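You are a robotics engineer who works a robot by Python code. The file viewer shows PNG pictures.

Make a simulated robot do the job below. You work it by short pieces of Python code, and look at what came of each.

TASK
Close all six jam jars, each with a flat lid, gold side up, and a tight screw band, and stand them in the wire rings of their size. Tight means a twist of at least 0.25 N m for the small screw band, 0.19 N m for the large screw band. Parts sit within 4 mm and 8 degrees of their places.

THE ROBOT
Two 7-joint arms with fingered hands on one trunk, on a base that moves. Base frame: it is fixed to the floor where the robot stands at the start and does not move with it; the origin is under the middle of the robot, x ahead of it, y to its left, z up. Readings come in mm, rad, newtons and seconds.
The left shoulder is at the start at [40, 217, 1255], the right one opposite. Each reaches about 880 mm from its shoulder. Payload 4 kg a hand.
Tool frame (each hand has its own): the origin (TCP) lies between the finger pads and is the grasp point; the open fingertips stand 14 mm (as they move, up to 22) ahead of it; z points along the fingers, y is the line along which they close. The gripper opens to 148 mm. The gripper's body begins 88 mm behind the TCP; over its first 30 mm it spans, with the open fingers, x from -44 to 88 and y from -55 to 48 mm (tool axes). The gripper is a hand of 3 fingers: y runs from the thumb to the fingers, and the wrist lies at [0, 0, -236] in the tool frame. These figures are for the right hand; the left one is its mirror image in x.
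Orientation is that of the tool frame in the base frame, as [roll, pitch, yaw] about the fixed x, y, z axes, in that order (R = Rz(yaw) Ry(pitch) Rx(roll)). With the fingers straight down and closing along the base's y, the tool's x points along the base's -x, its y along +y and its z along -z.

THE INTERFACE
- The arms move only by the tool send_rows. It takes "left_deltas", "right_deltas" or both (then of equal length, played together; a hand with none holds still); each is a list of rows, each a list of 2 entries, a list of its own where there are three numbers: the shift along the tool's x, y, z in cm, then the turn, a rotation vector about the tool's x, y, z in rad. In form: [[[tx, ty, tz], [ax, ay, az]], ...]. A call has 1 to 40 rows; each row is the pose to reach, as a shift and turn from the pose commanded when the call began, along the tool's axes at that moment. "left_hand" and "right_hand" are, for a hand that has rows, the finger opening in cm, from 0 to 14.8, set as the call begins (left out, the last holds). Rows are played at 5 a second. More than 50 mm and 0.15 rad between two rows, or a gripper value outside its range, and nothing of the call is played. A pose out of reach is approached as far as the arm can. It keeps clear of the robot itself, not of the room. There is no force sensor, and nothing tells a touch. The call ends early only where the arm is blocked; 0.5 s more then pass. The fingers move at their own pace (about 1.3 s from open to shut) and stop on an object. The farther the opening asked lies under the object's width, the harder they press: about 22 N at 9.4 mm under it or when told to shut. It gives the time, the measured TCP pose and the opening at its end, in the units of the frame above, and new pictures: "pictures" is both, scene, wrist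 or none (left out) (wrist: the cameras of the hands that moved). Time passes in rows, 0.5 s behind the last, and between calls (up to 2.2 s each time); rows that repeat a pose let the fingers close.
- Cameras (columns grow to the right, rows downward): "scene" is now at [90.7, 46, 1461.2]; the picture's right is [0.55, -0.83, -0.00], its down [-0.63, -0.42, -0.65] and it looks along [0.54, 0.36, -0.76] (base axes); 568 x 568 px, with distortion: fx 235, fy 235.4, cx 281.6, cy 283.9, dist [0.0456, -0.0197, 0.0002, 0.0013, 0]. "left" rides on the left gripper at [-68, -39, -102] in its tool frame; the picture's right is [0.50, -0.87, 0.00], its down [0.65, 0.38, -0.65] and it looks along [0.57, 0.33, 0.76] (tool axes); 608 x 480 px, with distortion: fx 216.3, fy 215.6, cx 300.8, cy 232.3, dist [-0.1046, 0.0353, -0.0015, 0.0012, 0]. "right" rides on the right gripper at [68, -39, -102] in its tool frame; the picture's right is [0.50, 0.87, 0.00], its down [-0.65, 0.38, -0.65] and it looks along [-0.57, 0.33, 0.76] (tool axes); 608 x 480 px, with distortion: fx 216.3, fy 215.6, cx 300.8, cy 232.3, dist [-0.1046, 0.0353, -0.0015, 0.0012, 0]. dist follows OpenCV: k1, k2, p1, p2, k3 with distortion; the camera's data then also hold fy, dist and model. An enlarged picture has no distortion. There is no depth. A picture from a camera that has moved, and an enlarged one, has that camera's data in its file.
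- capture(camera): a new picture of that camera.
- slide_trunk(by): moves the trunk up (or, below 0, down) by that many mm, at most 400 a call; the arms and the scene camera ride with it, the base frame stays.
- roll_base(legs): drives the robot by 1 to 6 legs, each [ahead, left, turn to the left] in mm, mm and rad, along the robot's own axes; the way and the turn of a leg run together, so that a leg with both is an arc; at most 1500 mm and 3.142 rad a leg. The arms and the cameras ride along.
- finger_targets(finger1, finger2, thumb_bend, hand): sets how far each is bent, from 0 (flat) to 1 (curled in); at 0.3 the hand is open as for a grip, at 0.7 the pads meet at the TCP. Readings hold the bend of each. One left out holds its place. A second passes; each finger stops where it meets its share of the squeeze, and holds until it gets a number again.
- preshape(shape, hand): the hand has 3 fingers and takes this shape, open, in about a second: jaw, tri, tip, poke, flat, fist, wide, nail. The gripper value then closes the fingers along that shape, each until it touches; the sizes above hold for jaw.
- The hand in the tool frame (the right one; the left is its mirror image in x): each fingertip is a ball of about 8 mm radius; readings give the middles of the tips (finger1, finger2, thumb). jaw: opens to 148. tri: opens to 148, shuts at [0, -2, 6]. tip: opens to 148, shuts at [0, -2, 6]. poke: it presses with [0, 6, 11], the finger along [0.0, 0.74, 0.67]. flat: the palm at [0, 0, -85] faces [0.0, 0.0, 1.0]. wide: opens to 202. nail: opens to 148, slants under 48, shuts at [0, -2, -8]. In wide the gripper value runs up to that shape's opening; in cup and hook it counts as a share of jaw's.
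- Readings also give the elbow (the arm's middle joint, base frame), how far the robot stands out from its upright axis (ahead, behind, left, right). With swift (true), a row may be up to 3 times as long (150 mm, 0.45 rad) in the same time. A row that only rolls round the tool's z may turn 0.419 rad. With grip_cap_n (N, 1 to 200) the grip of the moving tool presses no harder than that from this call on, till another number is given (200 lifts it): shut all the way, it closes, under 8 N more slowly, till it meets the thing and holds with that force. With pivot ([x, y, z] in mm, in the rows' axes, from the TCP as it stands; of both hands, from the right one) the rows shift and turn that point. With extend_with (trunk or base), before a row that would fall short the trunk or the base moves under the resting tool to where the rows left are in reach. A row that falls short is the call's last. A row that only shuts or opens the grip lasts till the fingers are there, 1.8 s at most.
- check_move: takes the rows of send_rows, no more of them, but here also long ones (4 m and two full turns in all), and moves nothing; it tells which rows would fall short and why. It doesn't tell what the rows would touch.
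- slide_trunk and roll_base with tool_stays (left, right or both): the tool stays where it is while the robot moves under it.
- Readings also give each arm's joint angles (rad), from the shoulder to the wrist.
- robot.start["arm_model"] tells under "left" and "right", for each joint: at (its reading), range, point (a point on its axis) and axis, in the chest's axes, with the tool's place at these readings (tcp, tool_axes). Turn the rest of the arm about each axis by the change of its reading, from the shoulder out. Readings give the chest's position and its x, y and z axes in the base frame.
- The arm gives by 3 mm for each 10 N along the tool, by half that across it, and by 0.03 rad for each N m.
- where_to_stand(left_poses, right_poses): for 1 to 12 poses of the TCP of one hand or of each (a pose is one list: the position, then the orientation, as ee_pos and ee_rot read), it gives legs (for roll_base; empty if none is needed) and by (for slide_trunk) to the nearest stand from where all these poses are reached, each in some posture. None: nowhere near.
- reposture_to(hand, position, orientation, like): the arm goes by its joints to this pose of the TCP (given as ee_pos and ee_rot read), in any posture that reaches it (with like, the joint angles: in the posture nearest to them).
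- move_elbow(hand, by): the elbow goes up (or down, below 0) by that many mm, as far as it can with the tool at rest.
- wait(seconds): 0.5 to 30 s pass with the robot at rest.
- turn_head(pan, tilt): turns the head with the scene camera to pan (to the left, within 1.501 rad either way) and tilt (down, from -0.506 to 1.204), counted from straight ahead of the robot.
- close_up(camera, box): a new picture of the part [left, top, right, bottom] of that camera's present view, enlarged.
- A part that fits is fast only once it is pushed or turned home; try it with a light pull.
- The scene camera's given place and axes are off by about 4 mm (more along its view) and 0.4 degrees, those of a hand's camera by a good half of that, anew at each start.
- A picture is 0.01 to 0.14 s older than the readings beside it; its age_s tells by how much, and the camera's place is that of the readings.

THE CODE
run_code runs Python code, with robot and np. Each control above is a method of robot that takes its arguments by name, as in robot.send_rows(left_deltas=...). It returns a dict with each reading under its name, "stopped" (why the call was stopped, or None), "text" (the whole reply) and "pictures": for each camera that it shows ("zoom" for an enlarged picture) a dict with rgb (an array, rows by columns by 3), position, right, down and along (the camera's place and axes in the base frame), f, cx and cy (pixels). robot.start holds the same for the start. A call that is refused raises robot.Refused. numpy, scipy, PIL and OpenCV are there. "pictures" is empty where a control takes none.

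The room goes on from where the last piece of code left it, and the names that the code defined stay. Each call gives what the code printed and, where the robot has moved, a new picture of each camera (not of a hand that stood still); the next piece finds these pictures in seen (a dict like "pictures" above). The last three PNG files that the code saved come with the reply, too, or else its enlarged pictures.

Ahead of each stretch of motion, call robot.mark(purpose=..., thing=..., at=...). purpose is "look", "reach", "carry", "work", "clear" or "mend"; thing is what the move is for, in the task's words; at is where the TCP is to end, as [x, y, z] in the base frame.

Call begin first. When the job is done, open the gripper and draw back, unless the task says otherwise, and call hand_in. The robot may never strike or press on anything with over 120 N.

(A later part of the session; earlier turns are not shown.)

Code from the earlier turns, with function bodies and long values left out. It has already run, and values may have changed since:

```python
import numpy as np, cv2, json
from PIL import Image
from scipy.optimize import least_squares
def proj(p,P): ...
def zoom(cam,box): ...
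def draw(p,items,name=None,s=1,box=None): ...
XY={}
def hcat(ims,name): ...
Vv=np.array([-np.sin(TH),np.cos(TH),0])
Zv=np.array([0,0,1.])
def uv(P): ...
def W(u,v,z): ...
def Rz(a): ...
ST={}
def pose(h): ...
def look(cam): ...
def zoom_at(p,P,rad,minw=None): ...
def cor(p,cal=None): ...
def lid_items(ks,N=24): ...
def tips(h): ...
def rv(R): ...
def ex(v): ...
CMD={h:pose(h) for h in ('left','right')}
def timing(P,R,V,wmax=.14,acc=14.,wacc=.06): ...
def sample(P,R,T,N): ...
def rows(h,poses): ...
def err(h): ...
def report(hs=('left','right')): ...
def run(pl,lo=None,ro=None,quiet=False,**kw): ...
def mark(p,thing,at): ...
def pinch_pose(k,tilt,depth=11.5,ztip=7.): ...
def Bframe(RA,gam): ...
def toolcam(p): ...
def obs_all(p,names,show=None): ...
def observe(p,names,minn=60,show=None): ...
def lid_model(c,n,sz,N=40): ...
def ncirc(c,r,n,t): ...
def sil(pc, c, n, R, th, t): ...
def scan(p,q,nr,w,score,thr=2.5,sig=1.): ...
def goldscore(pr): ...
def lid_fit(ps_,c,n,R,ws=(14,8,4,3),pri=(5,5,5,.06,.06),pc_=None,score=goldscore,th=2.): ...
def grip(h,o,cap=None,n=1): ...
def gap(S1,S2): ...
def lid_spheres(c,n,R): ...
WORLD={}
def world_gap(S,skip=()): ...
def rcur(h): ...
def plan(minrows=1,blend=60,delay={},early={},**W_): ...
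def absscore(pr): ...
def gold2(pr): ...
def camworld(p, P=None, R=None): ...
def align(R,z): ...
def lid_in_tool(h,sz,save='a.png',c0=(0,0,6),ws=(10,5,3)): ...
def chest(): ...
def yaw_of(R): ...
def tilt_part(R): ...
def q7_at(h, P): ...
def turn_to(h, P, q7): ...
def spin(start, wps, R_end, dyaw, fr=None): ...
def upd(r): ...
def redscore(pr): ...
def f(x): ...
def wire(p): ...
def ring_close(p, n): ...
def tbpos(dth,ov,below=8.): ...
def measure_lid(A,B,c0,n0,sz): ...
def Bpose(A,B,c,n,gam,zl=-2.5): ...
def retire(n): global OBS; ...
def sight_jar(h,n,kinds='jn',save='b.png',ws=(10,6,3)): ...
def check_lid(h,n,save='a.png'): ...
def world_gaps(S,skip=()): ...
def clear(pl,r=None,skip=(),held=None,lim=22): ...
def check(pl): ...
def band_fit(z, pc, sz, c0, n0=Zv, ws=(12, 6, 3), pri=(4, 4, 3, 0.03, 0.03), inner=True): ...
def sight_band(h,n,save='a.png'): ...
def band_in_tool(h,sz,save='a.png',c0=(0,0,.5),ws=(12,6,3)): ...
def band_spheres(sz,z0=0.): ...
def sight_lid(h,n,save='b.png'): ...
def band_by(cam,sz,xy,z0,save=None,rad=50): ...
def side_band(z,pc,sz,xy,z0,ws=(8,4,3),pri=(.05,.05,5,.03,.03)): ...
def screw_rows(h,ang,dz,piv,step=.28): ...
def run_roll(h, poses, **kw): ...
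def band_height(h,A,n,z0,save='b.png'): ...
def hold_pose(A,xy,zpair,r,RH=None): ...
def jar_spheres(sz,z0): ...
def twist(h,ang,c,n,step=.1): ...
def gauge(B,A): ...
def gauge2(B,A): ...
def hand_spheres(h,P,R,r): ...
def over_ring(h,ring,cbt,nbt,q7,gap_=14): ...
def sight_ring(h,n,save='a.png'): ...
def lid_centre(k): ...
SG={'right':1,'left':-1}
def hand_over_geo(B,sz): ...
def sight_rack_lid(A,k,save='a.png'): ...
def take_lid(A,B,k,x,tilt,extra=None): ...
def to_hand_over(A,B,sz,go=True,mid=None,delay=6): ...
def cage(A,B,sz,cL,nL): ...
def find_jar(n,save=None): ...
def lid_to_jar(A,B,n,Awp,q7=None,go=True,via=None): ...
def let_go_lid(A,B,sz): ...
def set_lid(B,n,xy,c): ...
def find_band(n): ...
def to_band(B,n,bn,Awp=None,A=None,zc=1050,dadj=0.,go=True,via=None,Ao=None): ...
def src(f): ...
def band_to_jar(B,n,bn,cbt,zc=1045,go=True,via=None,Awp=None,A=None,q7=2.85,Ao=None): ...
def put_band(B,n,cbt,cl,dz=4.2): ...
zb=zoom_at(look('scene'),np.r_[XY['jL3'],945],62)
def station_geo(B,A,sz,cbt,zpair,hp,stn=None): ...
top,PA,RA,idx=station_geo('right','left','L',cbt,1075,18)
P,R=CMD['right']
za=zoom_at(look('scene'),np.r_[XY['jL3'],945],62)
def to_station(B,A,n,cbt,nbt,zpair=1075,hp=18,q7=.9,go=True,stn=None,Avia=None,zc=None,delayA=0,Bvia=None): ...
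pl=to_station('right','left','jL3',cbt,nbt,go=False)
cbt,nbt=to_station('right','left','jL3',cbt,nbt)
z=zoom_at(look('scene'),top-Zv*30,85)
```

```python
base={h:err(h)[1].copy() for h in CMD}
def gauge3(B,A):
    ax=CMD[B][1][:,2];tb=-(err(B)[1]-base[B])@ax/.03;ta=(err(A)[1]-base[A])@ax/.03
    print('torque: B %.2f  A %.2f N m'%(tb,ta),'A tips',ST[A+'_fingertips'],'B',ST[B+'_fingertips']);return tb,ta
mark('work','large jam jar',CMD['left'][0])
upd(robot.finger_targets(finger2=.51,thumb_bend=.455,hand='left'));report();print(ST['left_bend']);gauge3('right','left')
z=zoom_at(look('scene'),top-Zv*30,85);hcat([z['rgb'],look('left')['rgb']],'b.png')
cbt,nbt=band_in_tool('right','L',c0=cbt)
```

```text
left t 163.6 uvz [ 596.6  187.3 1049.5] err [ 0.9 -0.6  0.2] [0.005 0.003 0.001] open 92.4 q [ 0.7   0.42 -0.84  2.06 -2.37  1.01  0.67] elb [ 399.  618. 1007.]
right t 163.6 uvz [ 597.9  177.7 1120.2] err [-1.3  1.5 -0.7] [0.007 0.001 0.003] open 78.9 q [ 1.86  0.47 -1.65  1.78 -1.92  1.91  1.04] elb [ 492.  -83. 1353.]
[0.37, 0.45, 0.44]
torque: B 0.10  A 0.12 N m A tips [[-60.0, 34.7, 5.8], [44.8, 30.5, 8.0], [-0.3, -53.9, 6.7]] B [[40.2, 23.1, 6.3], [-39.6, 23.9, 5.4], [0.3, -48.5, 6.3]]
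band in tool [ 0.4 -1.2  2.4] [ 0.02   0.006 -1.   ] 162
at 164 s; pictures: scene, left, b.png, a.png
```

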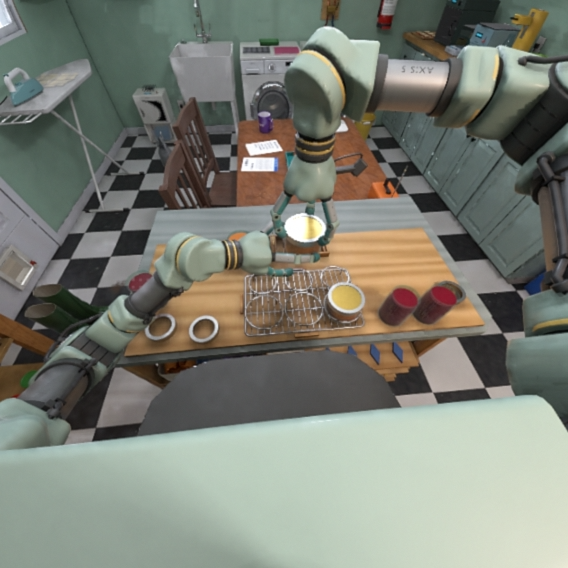

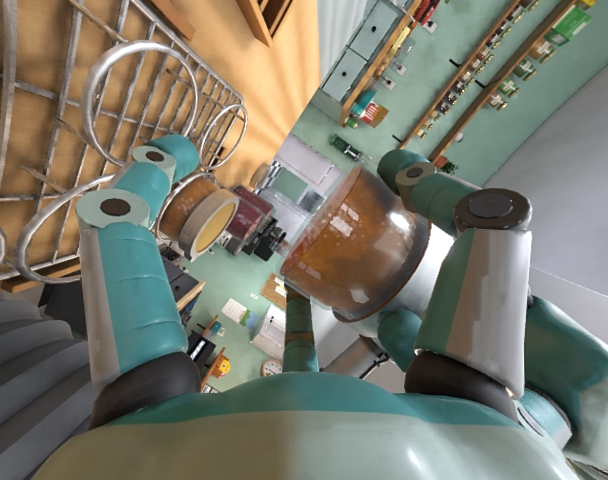

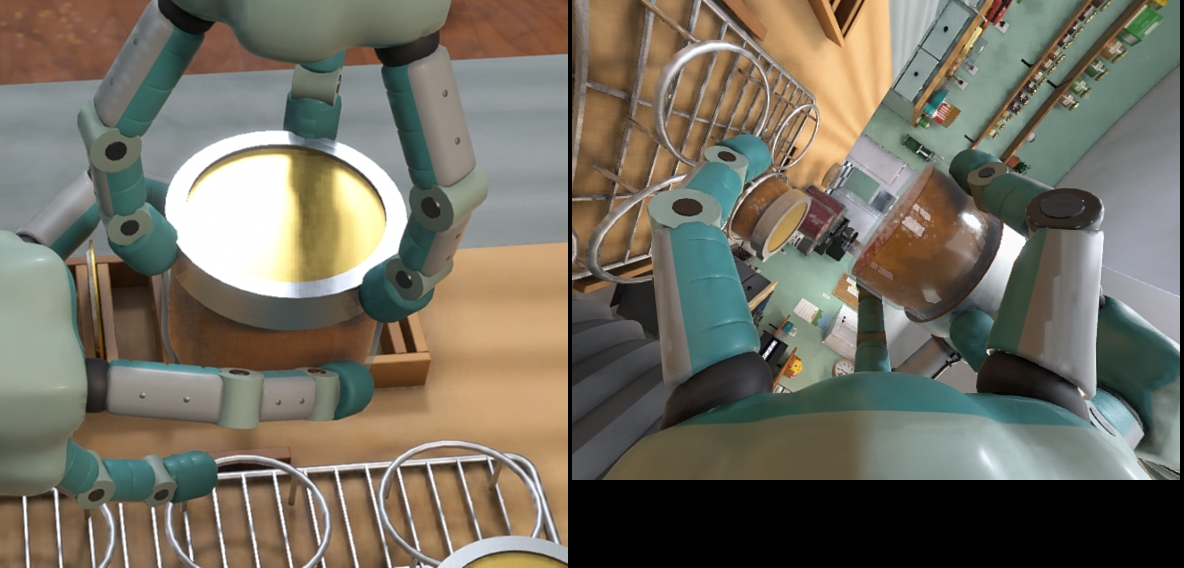

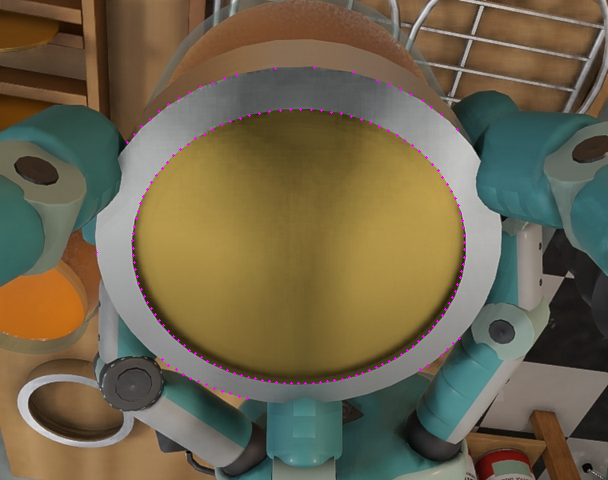

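```python
def twist2(B,A,ang,cbt,dz=0.,step=.14,dxy=(0,0)):
    P,R=CMD[B];C=P+R@cbt;ax=R[:,2];N=max(2,int(np.ceil(abs(ang)/step)))
    pl={B:[(C+ex(ax*ang*k)@(P-C)+np.r_[dxy,dz]*k,ex(ax*ang*k)@R) for k in np.arange(1,N+1)/N]}
    run(pl,quiet=True);report();return gauge3(B,A)
mark('work','large screw band',CMD['right'][0])
twist2('right','left',1.3,cbt,dz=-2.5)
z=zoom_at(look('scene'),top-Zv*30,85);hcat([z['rgb'],look('left')['rgb']],'b.png')
cbt,nbt=band_in_tool('right','L',c0=cbt)
```

```text
left t 166.4 uvz [ 594.1  186.9 1047.3] err [-1.6 -1.1 -2. ] [ 0.009  0.002 -0.005] open 88.5 q [ 0.7   0.43 -0.84  2.06 -2.37  1.01  0.66] elb [ 400.  617. 1005.]
right t 166.4 uvz [ 601.7  179.4 1120.9] err [1.1 2.9 2.5] [ 0.005  0.001 -0.004] open 40.1 q [ 1.78  0.46 -1.52  1.77 -2.06  2.05  2.29] elb [ 496.  -82. 1325.]
torque: B -0.13  A 0.30 N m A tips [[-60.0, 34.7, 5.8], [38.6, 36.1, 6.8], [0.4, -48.9, 5.1]] B [[15.4, 9.1, 1.3], [-18.7, 9.1, 4.1], [0.0, -20.8, 2.0]]
band in tool [ 1.3 -0.7  3.3] [ 0.013  0.114 -0.993] 19
at 167 s; pictures: scene, right, left, b.png, a.png
```

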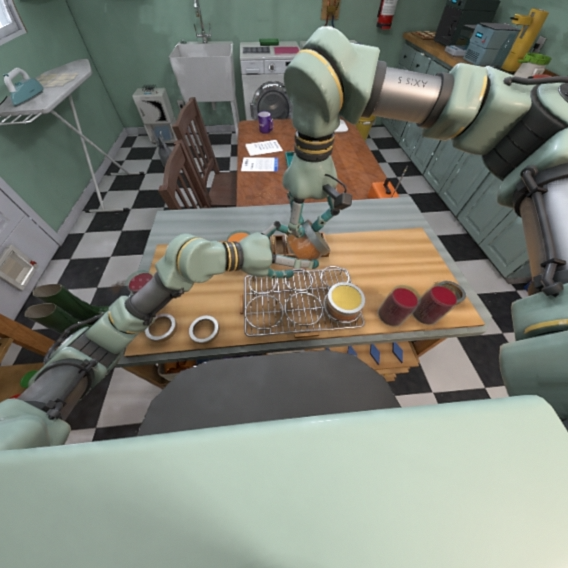

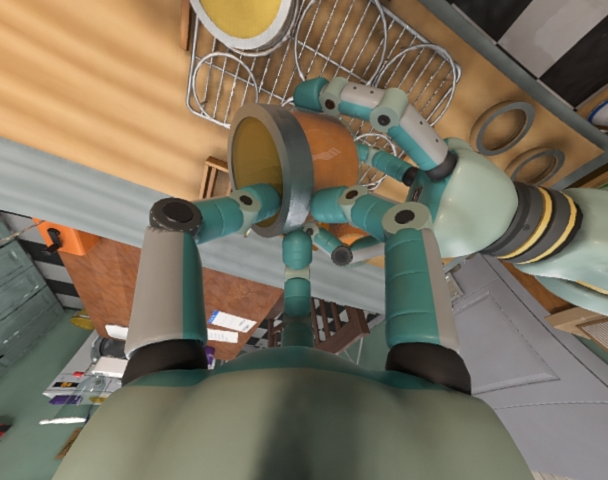

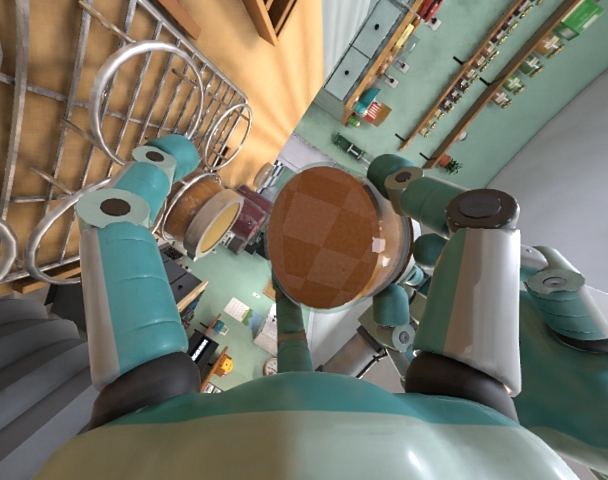

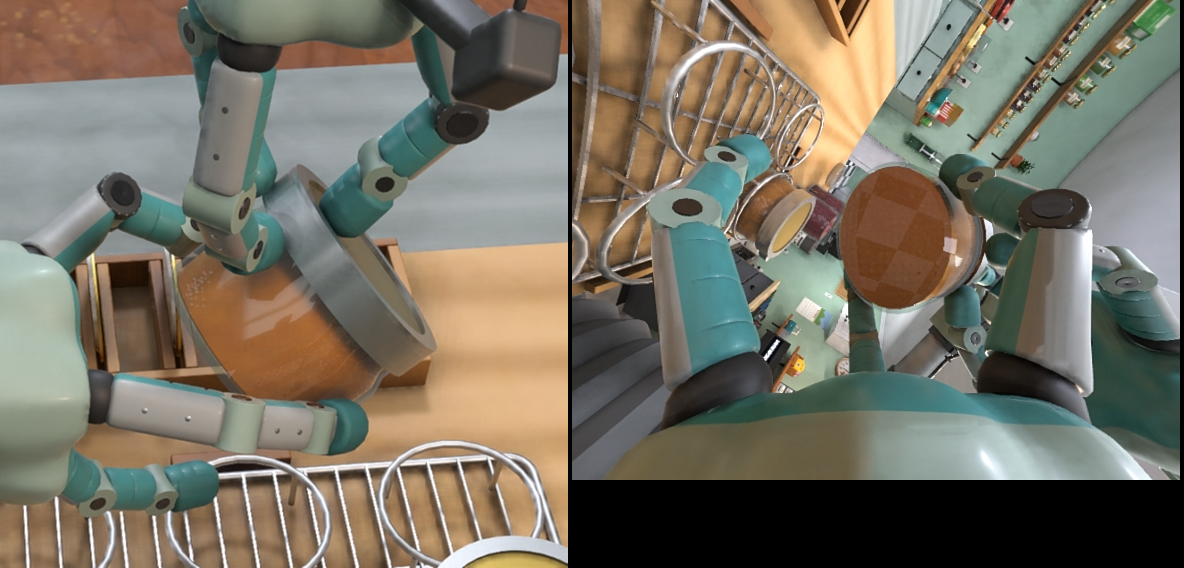

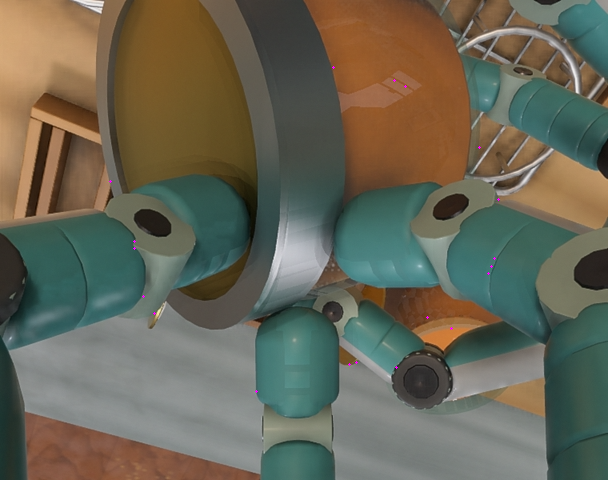

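```python
print(ST['left_bend'],ST['right_bend'])
for h in CMD:print(h,[np.r_[uv(t),t[2]].round(1) for t in tips(h)])
ps=look('scene');pr=look('right');pL=look('left')
C0=W(600,165,1080)
zs=zoom_at(ps,C0,70);zr=zoom('right',[200,60,420,280]);zl=zoom('left',[240,120,480,330])
Image.fromarray(zs['rgb']).resize((1000,1000),Image.BICUBIC).save('a.png');Image.fromarray(zr['rgb']).resize((1216,960),Image.BICUBIC).save('b.png');Image.fromarray(zl['rgb']).resize((1216,960),Image.BICUBIC).save('c.png')
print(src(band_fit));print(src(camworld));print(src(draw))
```

```text
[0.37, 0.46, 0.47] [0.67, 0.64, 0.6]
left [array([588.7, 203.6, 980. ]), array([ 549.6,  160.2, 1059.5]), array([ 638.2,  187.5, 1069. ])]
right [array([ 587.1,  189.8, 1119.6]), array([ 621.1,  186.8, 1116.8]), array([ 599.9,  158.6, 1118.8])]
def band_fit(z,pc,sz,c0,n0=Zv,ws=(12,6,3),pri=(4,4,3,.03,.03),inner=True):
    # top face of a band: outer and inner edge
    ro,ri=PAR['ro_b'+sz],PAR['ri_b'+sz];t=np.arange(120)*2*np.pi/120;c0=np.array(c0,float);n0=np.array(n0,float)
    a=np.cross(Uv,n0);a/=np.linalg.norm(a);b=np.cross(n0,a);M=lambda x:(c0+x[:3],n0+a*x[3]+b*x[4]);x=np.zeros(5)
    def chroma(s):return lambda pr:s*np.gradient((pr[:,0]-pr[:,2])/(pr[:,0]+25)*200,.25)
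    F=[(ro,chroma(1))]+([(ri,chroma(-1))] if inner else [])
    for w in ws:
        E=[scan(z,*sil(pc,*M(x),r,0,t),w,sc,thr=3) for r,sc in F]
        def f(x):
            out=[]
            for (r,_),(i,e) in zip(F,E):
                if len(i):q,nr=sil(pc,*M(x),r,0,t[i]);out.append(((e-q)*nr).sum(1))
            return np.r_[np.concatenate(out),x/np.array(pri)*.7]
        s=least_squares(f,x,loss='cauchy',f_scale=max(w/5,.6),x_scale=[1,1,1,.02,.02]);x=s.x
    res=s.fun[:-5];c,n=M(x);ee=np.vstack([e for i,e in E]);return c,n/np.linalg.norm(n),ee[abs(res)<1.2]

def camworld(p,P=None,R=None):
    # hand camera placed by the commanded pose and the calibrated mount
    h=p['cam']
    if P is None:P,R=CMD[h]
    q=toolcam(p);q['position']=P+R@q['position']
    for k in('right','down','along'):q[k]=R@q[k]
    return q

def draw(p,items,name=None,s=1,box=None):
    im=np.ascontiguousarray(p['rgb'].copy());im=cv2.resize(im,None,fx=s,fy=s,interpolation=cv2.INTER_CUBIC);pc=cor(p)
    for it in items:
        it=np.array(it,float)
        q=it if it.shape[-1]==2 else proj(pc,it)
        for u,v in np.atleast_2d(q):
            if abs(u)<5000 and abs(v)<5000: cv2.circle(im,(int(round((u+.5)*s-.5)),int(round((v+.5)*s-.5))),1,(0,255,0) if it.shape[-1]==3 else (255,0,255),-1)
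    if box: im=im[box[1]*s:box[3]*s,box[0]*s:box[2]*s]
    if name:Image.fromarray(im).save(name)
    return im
at 169 s; pictures: a.png, b.png, c.png
```

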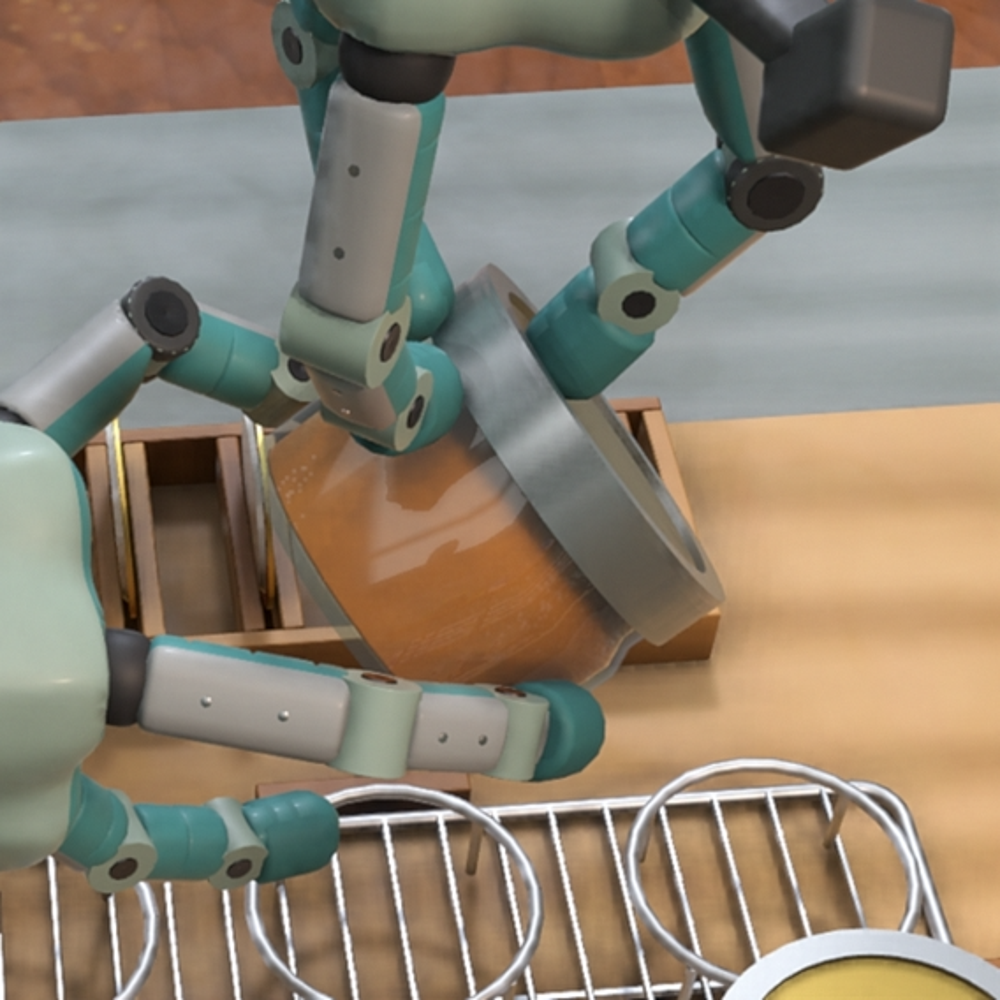

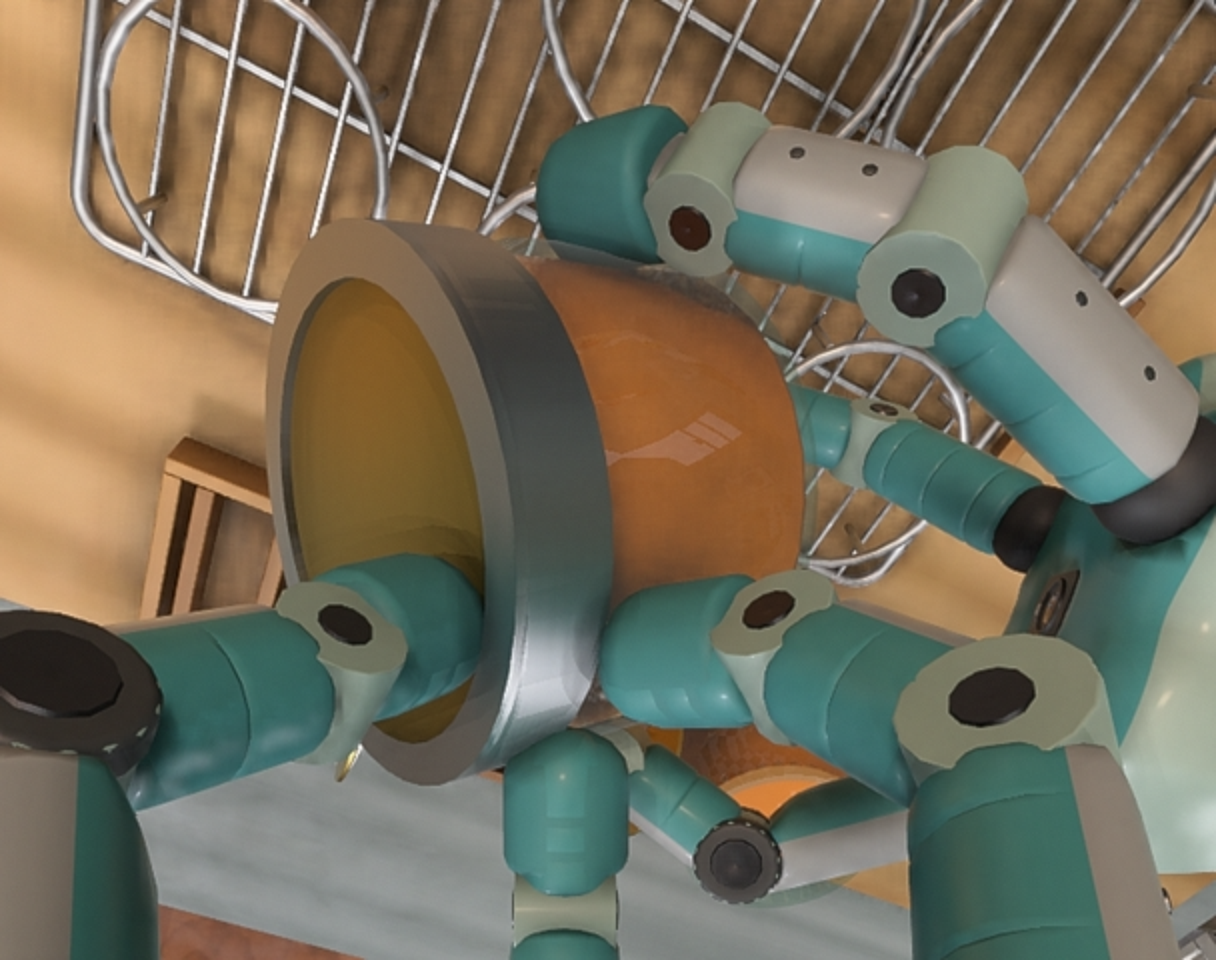

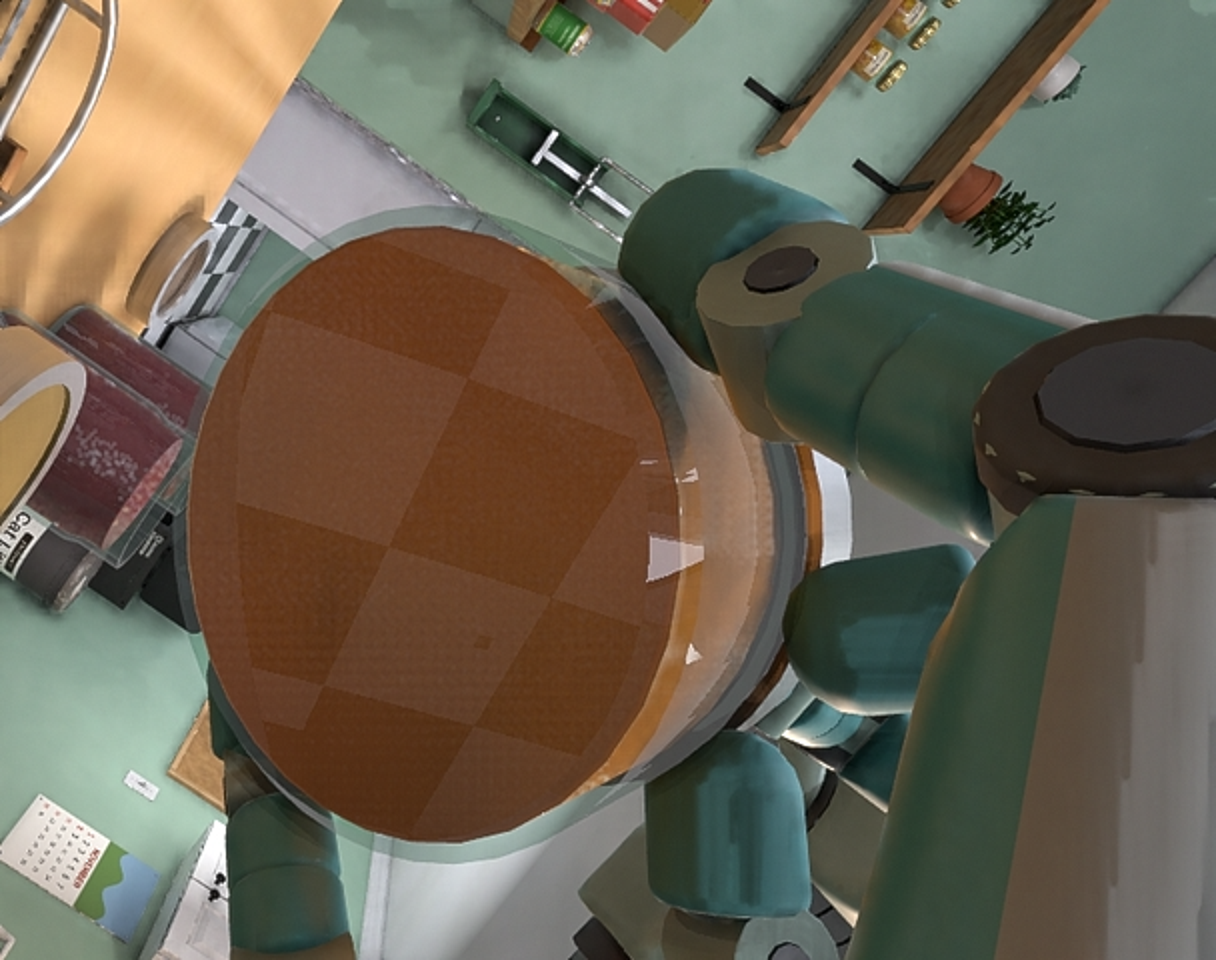

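```python
S1=lambda pts,s:(np.array(pts,float)+.5)/s-.5
obs=[(cor(zr),S1([(345,221),(375,222),(410,255),(460,330),(490,410),(512,520),(515,600),(505,690),(480,760),(440,785),(400,778),(365,738),(280,545),(267,440),(268,360),(285,285),(315,238)],2),0,43.3),
(cor(zr),S1([(355,277),(390,300),(440,375),(470,460),(483,560),(470,680),(445,730),(415,742),(385,720),(300,565),(282,470),(281,400),(292,335),(320,292)],2),0,35.8),
(cor(zr),S1([(470,232),(520,265),(570,350),(598,430),(611,530),(608,610),(595,685),(570,722)],2),15.3,43.3),
(cor(zs),S1([(490,263),(515,282),(620,405),(680,495),(715,570),(723,598),(700,600),(650,555),(590,480),(545,415),(495,335),(478,290)],1000/568),0,43.3),
(cor(zs),S1([(655,645),(620,620),(560,550),(510,475),(470,410)],1000/568),15.3,43.3),
(cor(zl),S1([(440,226),(520,247),(600,310),(660,410),(680,500),(670,610),(630,725),(570,797),(440,843),(340,820),(250,745),(200,620),(188,510),(210,390),(270,295),(350,240)],2),None,None)]
def nvec(x):n=W(x[0],x[1],x[2]);return n/np.linalg.norm(n)
def fres(x):
    c=W(*x[:3]);n=nvec([x[3],x[4],1.]);out=[]
    for pc,e,d,r in obs:
        if d is None:d,r=x[5],x[6]
        q=proj(pc,ncirc(c-n*d,r,n,np.arange(1500)/1500*2*np.pi));out.append(np.linalg.norm(e[:,None]-q[None],axis=2).min(1))
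    return np.r_[np.concatenate(out),(x[5]-59.5)*.5,(x[6]-40)*.5]
best=min((least_squares(fres,[600,140,1100,a,b,59.5,40],loss='soft_l1',x_scale=[1,1,1,.03,.03,1,1],diff_step=None) for a,b in((0,-1.4),(.4,-1.4),(-.3,-1.2))),key=lambda s:s.cost)
x=best.x;cj=W(*x[:3]);nj=nvec([x[3],x[4],1]);print(x.round(2),np.abs(best.fun).mean(),'n',np.r_[uv(nj),nj[2]].round(3),'tilt',np.degrees(np.arccos(nj[2])))
for h in CMD:
    for t in tips(h):
        d=t-cj;ax=-d@nj;rad=d+nj*ax;print(h,'depth below band top',ax.round(1),'radius',np.linalg.norm(rad).round(1),'dir',(np.r_[uv(rad),rad[2]]/np.linalg.norm(rad)).round(2))
com=cj-nj*33;print('com',uv(com).round(1),com[2].round(1))
t=np.arange(60)/60*6.283
hcat([draw(p,[ncirc(cj-nj*d,r,nj,t) for d,r in((0,43.3),(15.3,43.3),(62.6,42.7))]) for p in (zs,zr,zl)],'a.png')
```

```text
[ 601.41  143.27 1091.71    0.32   -1.38   60.03   40.07] 2.005768576910456 n [ 0.185 -0.795  0.577] tilt 54.755184807703706
left depth below band top 114.8 radius 55.7 dir [ 0.15 -0.56 -0.82]
left depth below band top 41.6 radius 47.6 dir [-0.92 -0.34 -0.17]
left depth below band top 41.5 radius 45.9 dir [0.97 0.25 0.03]
right depth below band top 23.5 radius 50.9 dir [-0.19  0.55  0.81]
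right depth below band top 16.5 radius 51.4 dir [0.44 0.59 0.67]
right depth below band top -3.2 radius 31.1 dir [-0.07  0.58  0.81]
com [595.3 169.5] 1072.7
at 169 s; pictures: a.png
```

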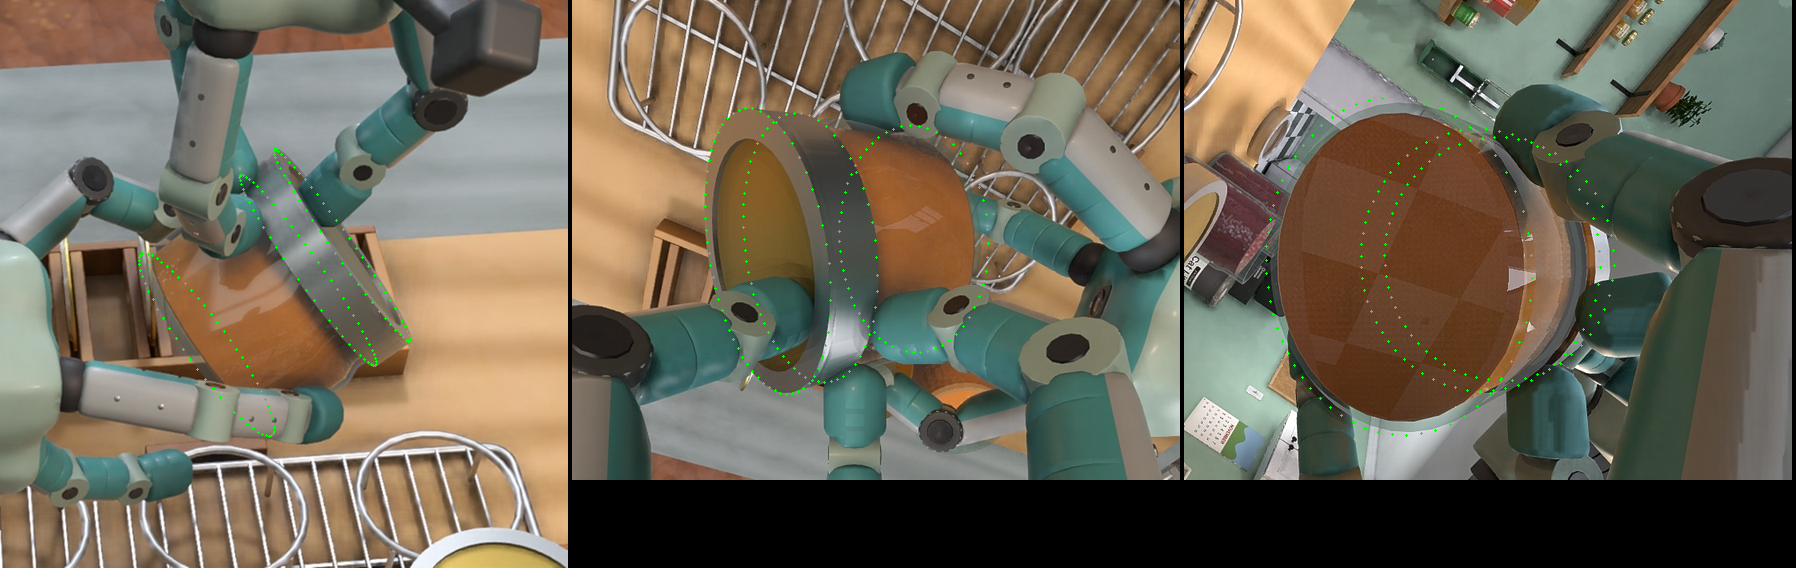

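```python
def jar_dist(p,c,n,H=62.6,Rr=42.7):
    d=p-c;ax=-d@n;rad=np.linalg.norm(d+np.outer(ax,n) if d.ndim>1 else d+ax*n,axis=-1)
    da=np.maximum(-ax,ax-H);dr=rad-Rr
    return np.where((da>0)&(dr>0),np.hypot(da,dr),np.maximum(da,dr)),ax,rad
PL,RL=pose('left')
for r in (30,25,22,20,18,16,14,12,8):
    p=PL+RL@np.array([-r*.866,r*.5,6]);d,ax,rad=jar_dist(p,cj,nj)
    S=hand_spheres('left',PL,RL,[r,52,49])[:15];dd=jar_dist(S[:,:3],cj,nj)[0]-S[:,3]
    print(r,round(.3+(82-r)/185,3),'tip gap',(d-8).round(1),'rad',rad.round(1),'links',dd[[4,7,9,12]].round(1))
PR,RR=pose('right')
for r in (22,28,34,40,50,58):
    S=hand_spheres('right',PR,RR,r);print('B r',r,'to A',round(gap(S,hand_spheres('left',PL,RL,[20,52,49])),1),'to jar',(jar_dist(S[[14,29,44],:3],cj,nj)[0]-8).round(1))
```

```text
30 0.581 tip gap 12.0 rad 33.2 links [60.7 47.4 34.  22.8]
25 0.608 tip gap 8.0 rad 30.3 links [58.7 44.5 30.3 18.9]
22 0.624 tip gap 5.5 rad 28.6 links [57.6 42.8 28.  16.5]
20 0.635 tip gap 3.9 rad 27.4 links [56.6 41.5 26.5 14.9]
18 0.646 tip gap 2.3 rad 26.3 links [55.5 40.2 24.9 13.3]
16 0.657 tip gap 0.6 rad 25.1 links [54.3 38.8 23.3 11.7]
14 0.668 tip gap -1.0 rad 24.0 links [53.2 37.4 21.7 10.1]
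12 0.678 tip gap -2.6 rad 22.8 links [52.  36.1 20.1  8.5]
8 0.7 tip gap -5.9 rad 20.6 links [49.7 33.3 16.9  5.3]
B r 22 to A 25.4 to jar [-1.7  0.8 -6.2]
B r 28 to A 22.2 to jar [ 1.5  5.  -1.6]
B r 34 to A 19.6 to jar [5.  9.4 3.1]
B r 40 to A 17.7 to jar [ 8.6 14.1  7.7]
B r 50 to A 15.3 to jar [14.9 22.4 15.5]
B r 58 to A 9.6 to jar [20.2 29.2 21.7]
at 169 s; pictures: none, as the robot has not moved
```

```python
mark('mend','large jam jar',CMD['left'][0])
upd(robot.finger_targets(finger1=.655,hand='left'));report();print(ST['left_bend'],ST['left_fingertips'],ST['right_fingertips'])
print(jar_dist(tips('left'),cj,nj))
zs2=zoom_at(look('scene'),C0,70);zr2=zoom('right',[200,60,420,280]);zl2=look('left')
hcat([zs2['rgb'],zr2['rgb'],zl2['rgb']],'a.png')
```

```text
left t 170.3 uvz [ 597.2  188.9 1049.1] err [ 1.5  1.  -0.2] [ 0.003 -0.001 -0.004] open 46.6 q [ 0.7   0.43 -0.84  2.06 -2.36  1.    0.65] elb [ 396.  617. 1005.]
right t 170.3 uvz [ 600.1  177.3 1117.4] err [-0.5  0.8 -1. ] [ 0.003  0.009 -0.001] open 19.5 q [ 1.77  0.46 -1.52  1.77 -2.06  2.05  2.29] elb [ 496.  -82. 1325.]
[0.64, 0.46, 0.48] [[-16.8, 9.2, 5.5], [38.7, 35.8, 7.0], [0.1, -49.6, 5.2]] [[7.1, 6.5, 2.1], [-5.8, 7.8, 2.3], [0.4, -16.6, 4.6]]
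(array([11.43227019,  0.88545648,  7.56825526]), array([74.03227019, 41.38975334, 41.47946972]), array([25.12679308, 43.58545648, 50.26825526]))
at 170 s; pictures: scene, right, left, a.png
```

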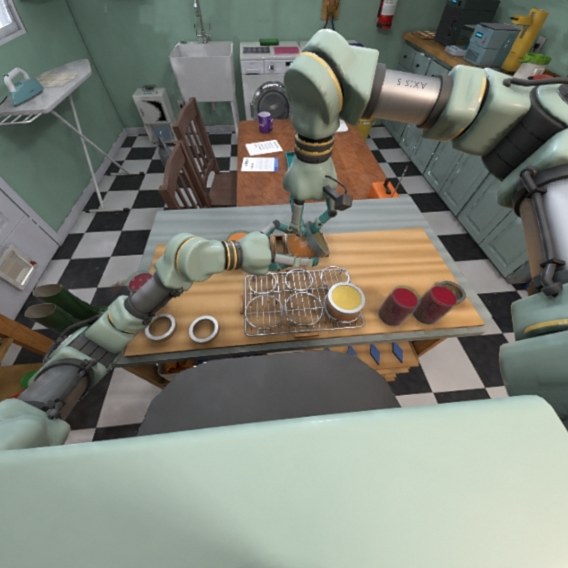

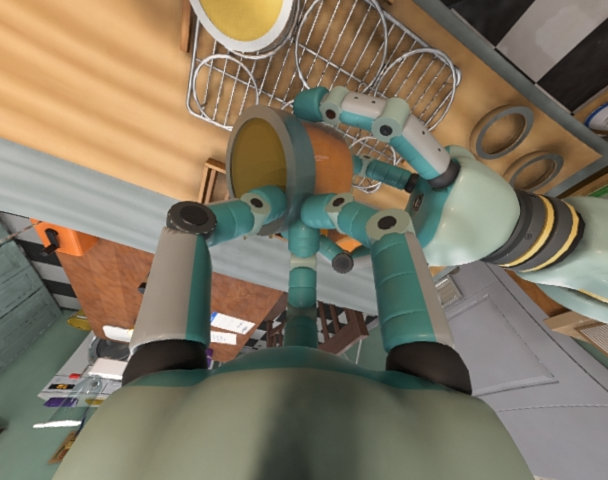

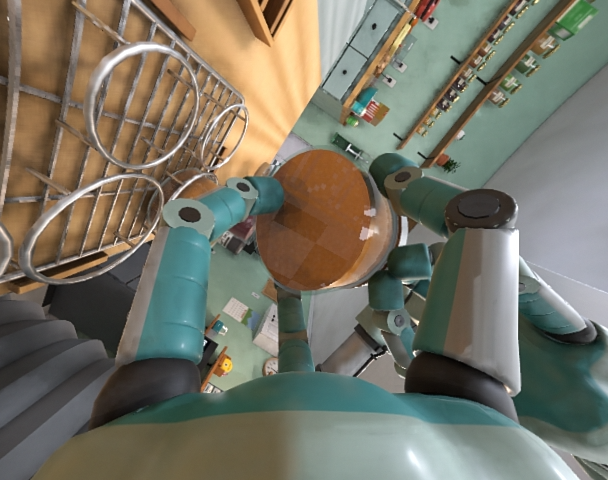

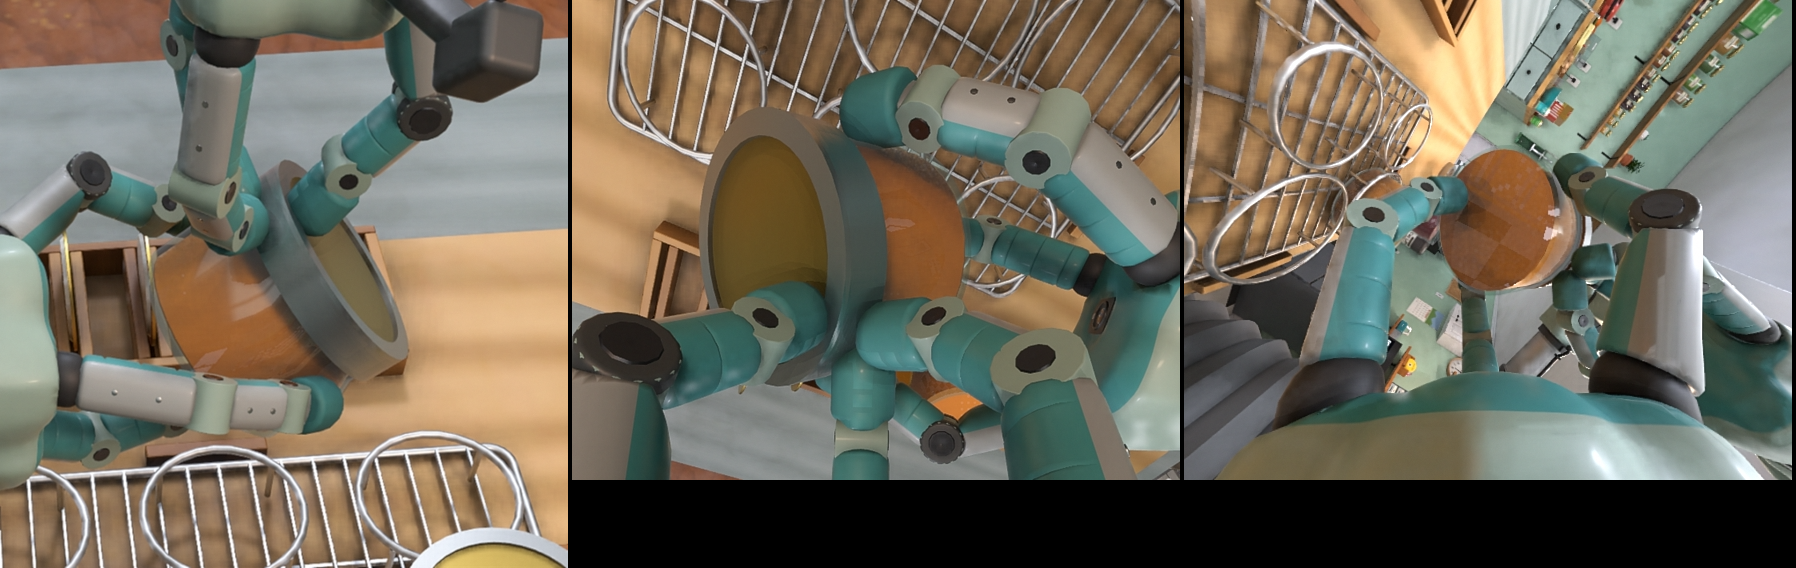

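```python
mark('mend','large jam jar',CMD['right'][0])
grip('right',58);report();print(ST['left_bend'],ST['left_fingertips'])
zs2=zoom_at(look('scene'),C0,70);zr2=zoom('right',[200,60,420,280]);zl2=zoom('left',[240,120,480,330])
hcat([zs2['rgb'],zr2['rgb'],zl2['rgb']],'a.png')
```

```text
right t 171.8 open 56.7 [[32.1, 17.4, 6.1], [-30.5, 18.1, 6.0], [-0.8, -38.1, 6.1]] [0.55, 0.55, 0.55]
left t 171.8 uvz [ 596.6  188.2 1047.6] err [ 0.9  0.2 -1.7] [ 0.002  0.002 -0.001] open 46.0 q [ 0.7   0.43 -0.84  2.06 -2.36  1.    0.66] elb [ 398.  619. 1004.]
right t 171.8 uvz [ 600.4  176.8 1118. ] err [-0.2  0.3 -0.4] [ 0.003  0.007 -0.001] open 56.7 q [ 1.77  0.46 -1.52  1.77 -2.06  2.05  2.29] elb [ 496.  -82. 1325.]
[0.65, 0.46, 0.47] [[-16.1, 9.3, 5.4], [39.3, 34.8, 8.4], [0.1, -49.6, 5.2]]
at 172 s; pictures: scene, right, a.png
```

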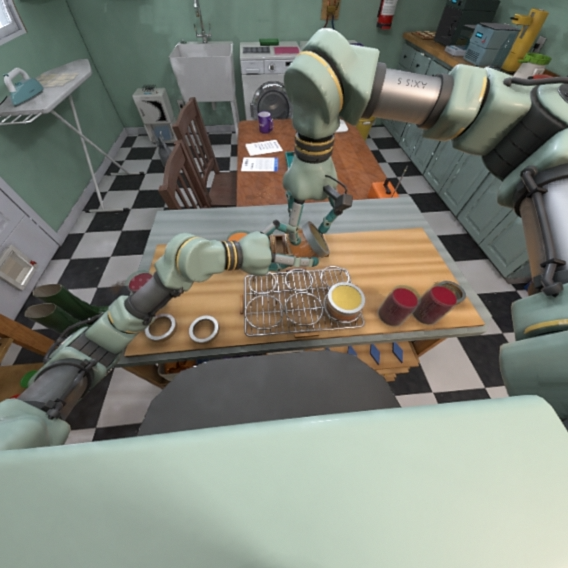

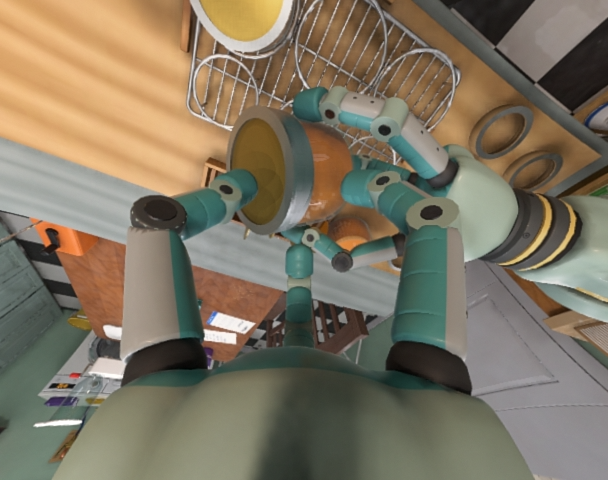

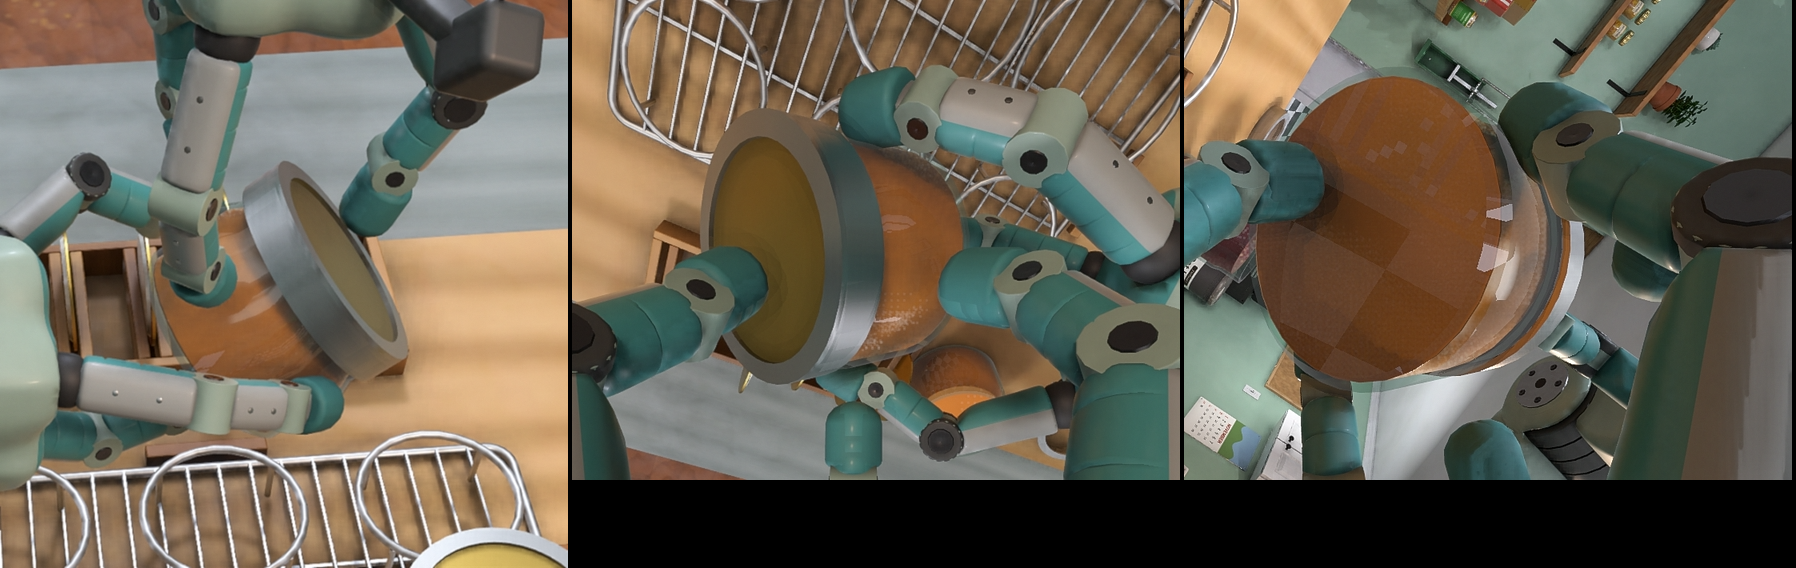

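```python
obs=[(cor(zr2),np.array([(757,108),(775,113),(800,145),(822,200),(836,260),(836,310),(824,355),(800,378),(778,383),(750,368),(702,235),(701,195),(712,145),(735,117)],float)-[572,0],0,43.3),
(cor(zr2),np.array([(760,136),(785,150),(808,195),(822,250),(822,310),(805,352),(785,362),(765,352),(709,225),(712,180),(728,147)],float)-[572,0],0,35.8),
(cor(zr2),np.array([(835,128),(860,165),(877,215),(884,265),(879,315),(865,350)],float)-[572,0],15.3,43.3),
(cor(zs2),np.array([(283,160),(300,168),(330,198),(385,280),(403,320),(408,350),(398,356),(370,335),(330,285),(295,225),(279,180)],float),0,43.3),
(cor(zs2),np.array([(243,197),(255,235),(290,300),(325,350),(355,376)],float),15.3,43.3),
(cor(zl2),np.array([(1385,77),(1440,92),(1480,140),(1503,200),(1503,270),(1480,330),(1430,368),(1370,381),(1310,365),(1272,315),(1257,250),(1300,115),(1340,86)],float)-[1184,0],None,None)]
best=least_squares(fres,[601,147,1094,.3,-1.1,60,40],loss='soft_l1',x_scale=[1,1,1,.03,.03,1,1])
x=best.x;cj=W(*x[:3]);nj=nvec([x[3],x[4],1]);print(x.round(2),np.abs(best.fun).mean(),'n',np.r_[uv(nj),nj[2]].round(3),'tilt',np.degrees(np.arccos(nj[2])))
print(jar_dist(tips('left'),cj,nj))
hcat([draw(p,[ncirc(cj-nj*d,r,nj,t) for d,r in((0,43.3),(15.3,43.3),(62.6,42.7))]) for p in (zs2,zr2,zl2)],'a.png')
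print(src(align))
```

```text
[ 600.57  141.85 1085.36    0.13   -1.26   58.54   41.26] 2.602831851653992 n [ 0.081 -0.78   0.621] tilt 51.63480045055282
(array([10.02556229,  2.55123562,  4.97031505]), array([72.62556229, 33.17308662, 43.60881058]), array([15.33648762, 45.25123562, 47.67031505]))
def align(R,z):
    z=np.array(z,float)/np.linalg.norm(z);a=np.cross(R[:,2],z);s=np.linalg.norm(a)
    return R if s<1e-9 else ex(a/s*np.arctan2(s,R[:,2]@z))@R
at 172 s; pictures: a.png
```

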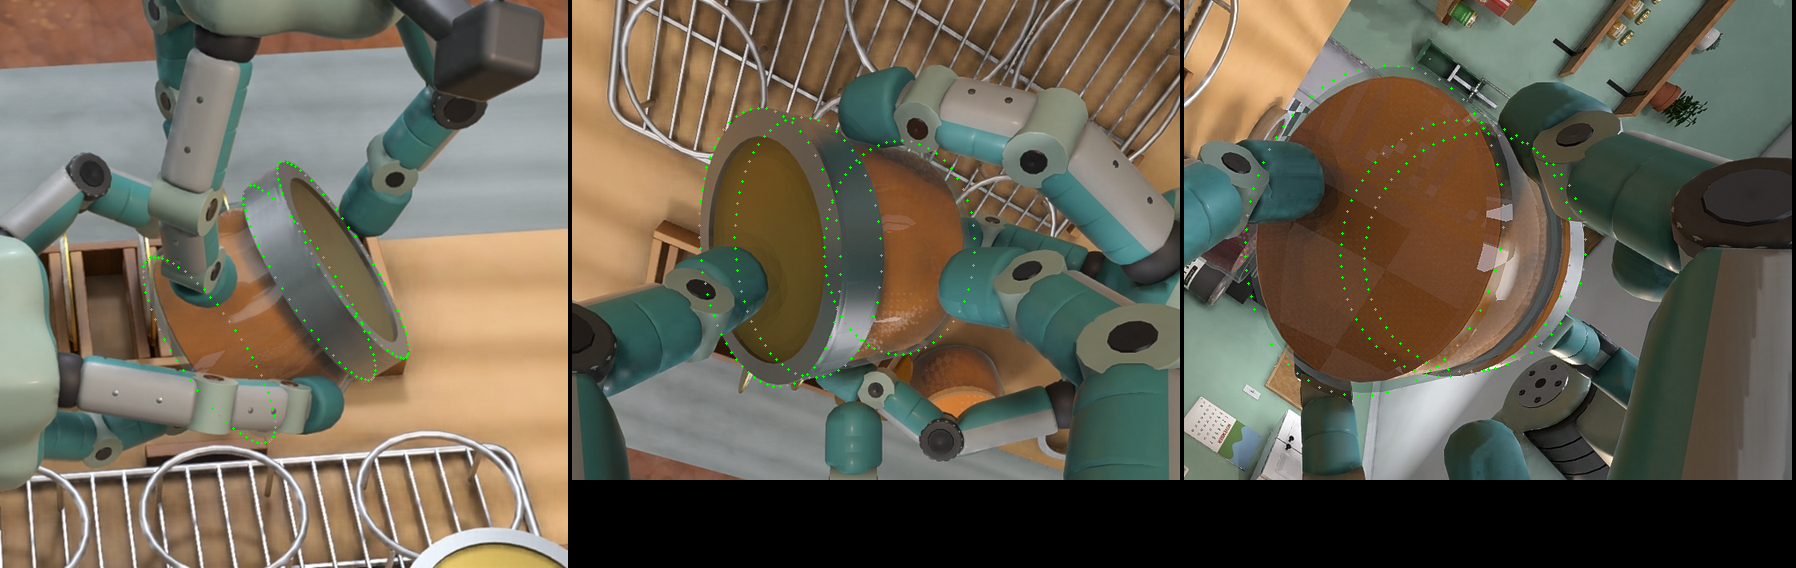

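```python
P,R=CMD['right'];Rup=tilt_part(R)@Rz(-1.45)
Rt=align(Rup,-nj)
pre=cj+nj*30
def jgap(pl,h,r,c,n):
    return [round(float((jar_dist(S[:,:3],c,n)[0]-S[:,3]).min()),1) for S in (hand_spheres(h,p,R_,r) for p,R_ in pl[h])]
mid=ex(rv(Rt@R.T)*.45)@R
pl=plan(right=[(P+Zv*24-Vv*6,R,14),(cj+Zv*55-Vv*8,mid,20),(pre,Rt,16)],blend=20)
print(jgap(pl,'right',58,cj,nj),jgap(pl,'right',40,cj,nj));clear(pl,r={'right':58});print(check(pl))
pl2={'right':[(cj+nj*k,Rt) for k in (30,20,10,0,-2)]};print(jgap(pl2,'right',58,cj,nj));clear(pl2,r={'right':58});clear(pl2,r={'right':47})
```

```text
[29.7, 36.2, 36.0, 33.2, 28.6, 24.9, 22.8, 21.9, 21.5, 21.3, 20.7, 20.1, 19.8, 19.7, 19.8, 20.0] [17.1, 23.1, 23.6, 20.6, 16.5, 14.9, 15.2, 16.5, 18.0, 19.2, 18.1, 15.8, 14.6, 14.6, 15.2, 15.5]
N 16 hands (10.6, 0) near {}
True
[20.0, 12.2, 7.3, 6.8, 6.8]
N 5 hands (29.5, 4) near {}
N 5 hands (23.3, 4) near {}
at 172 s; pictures: scene
```

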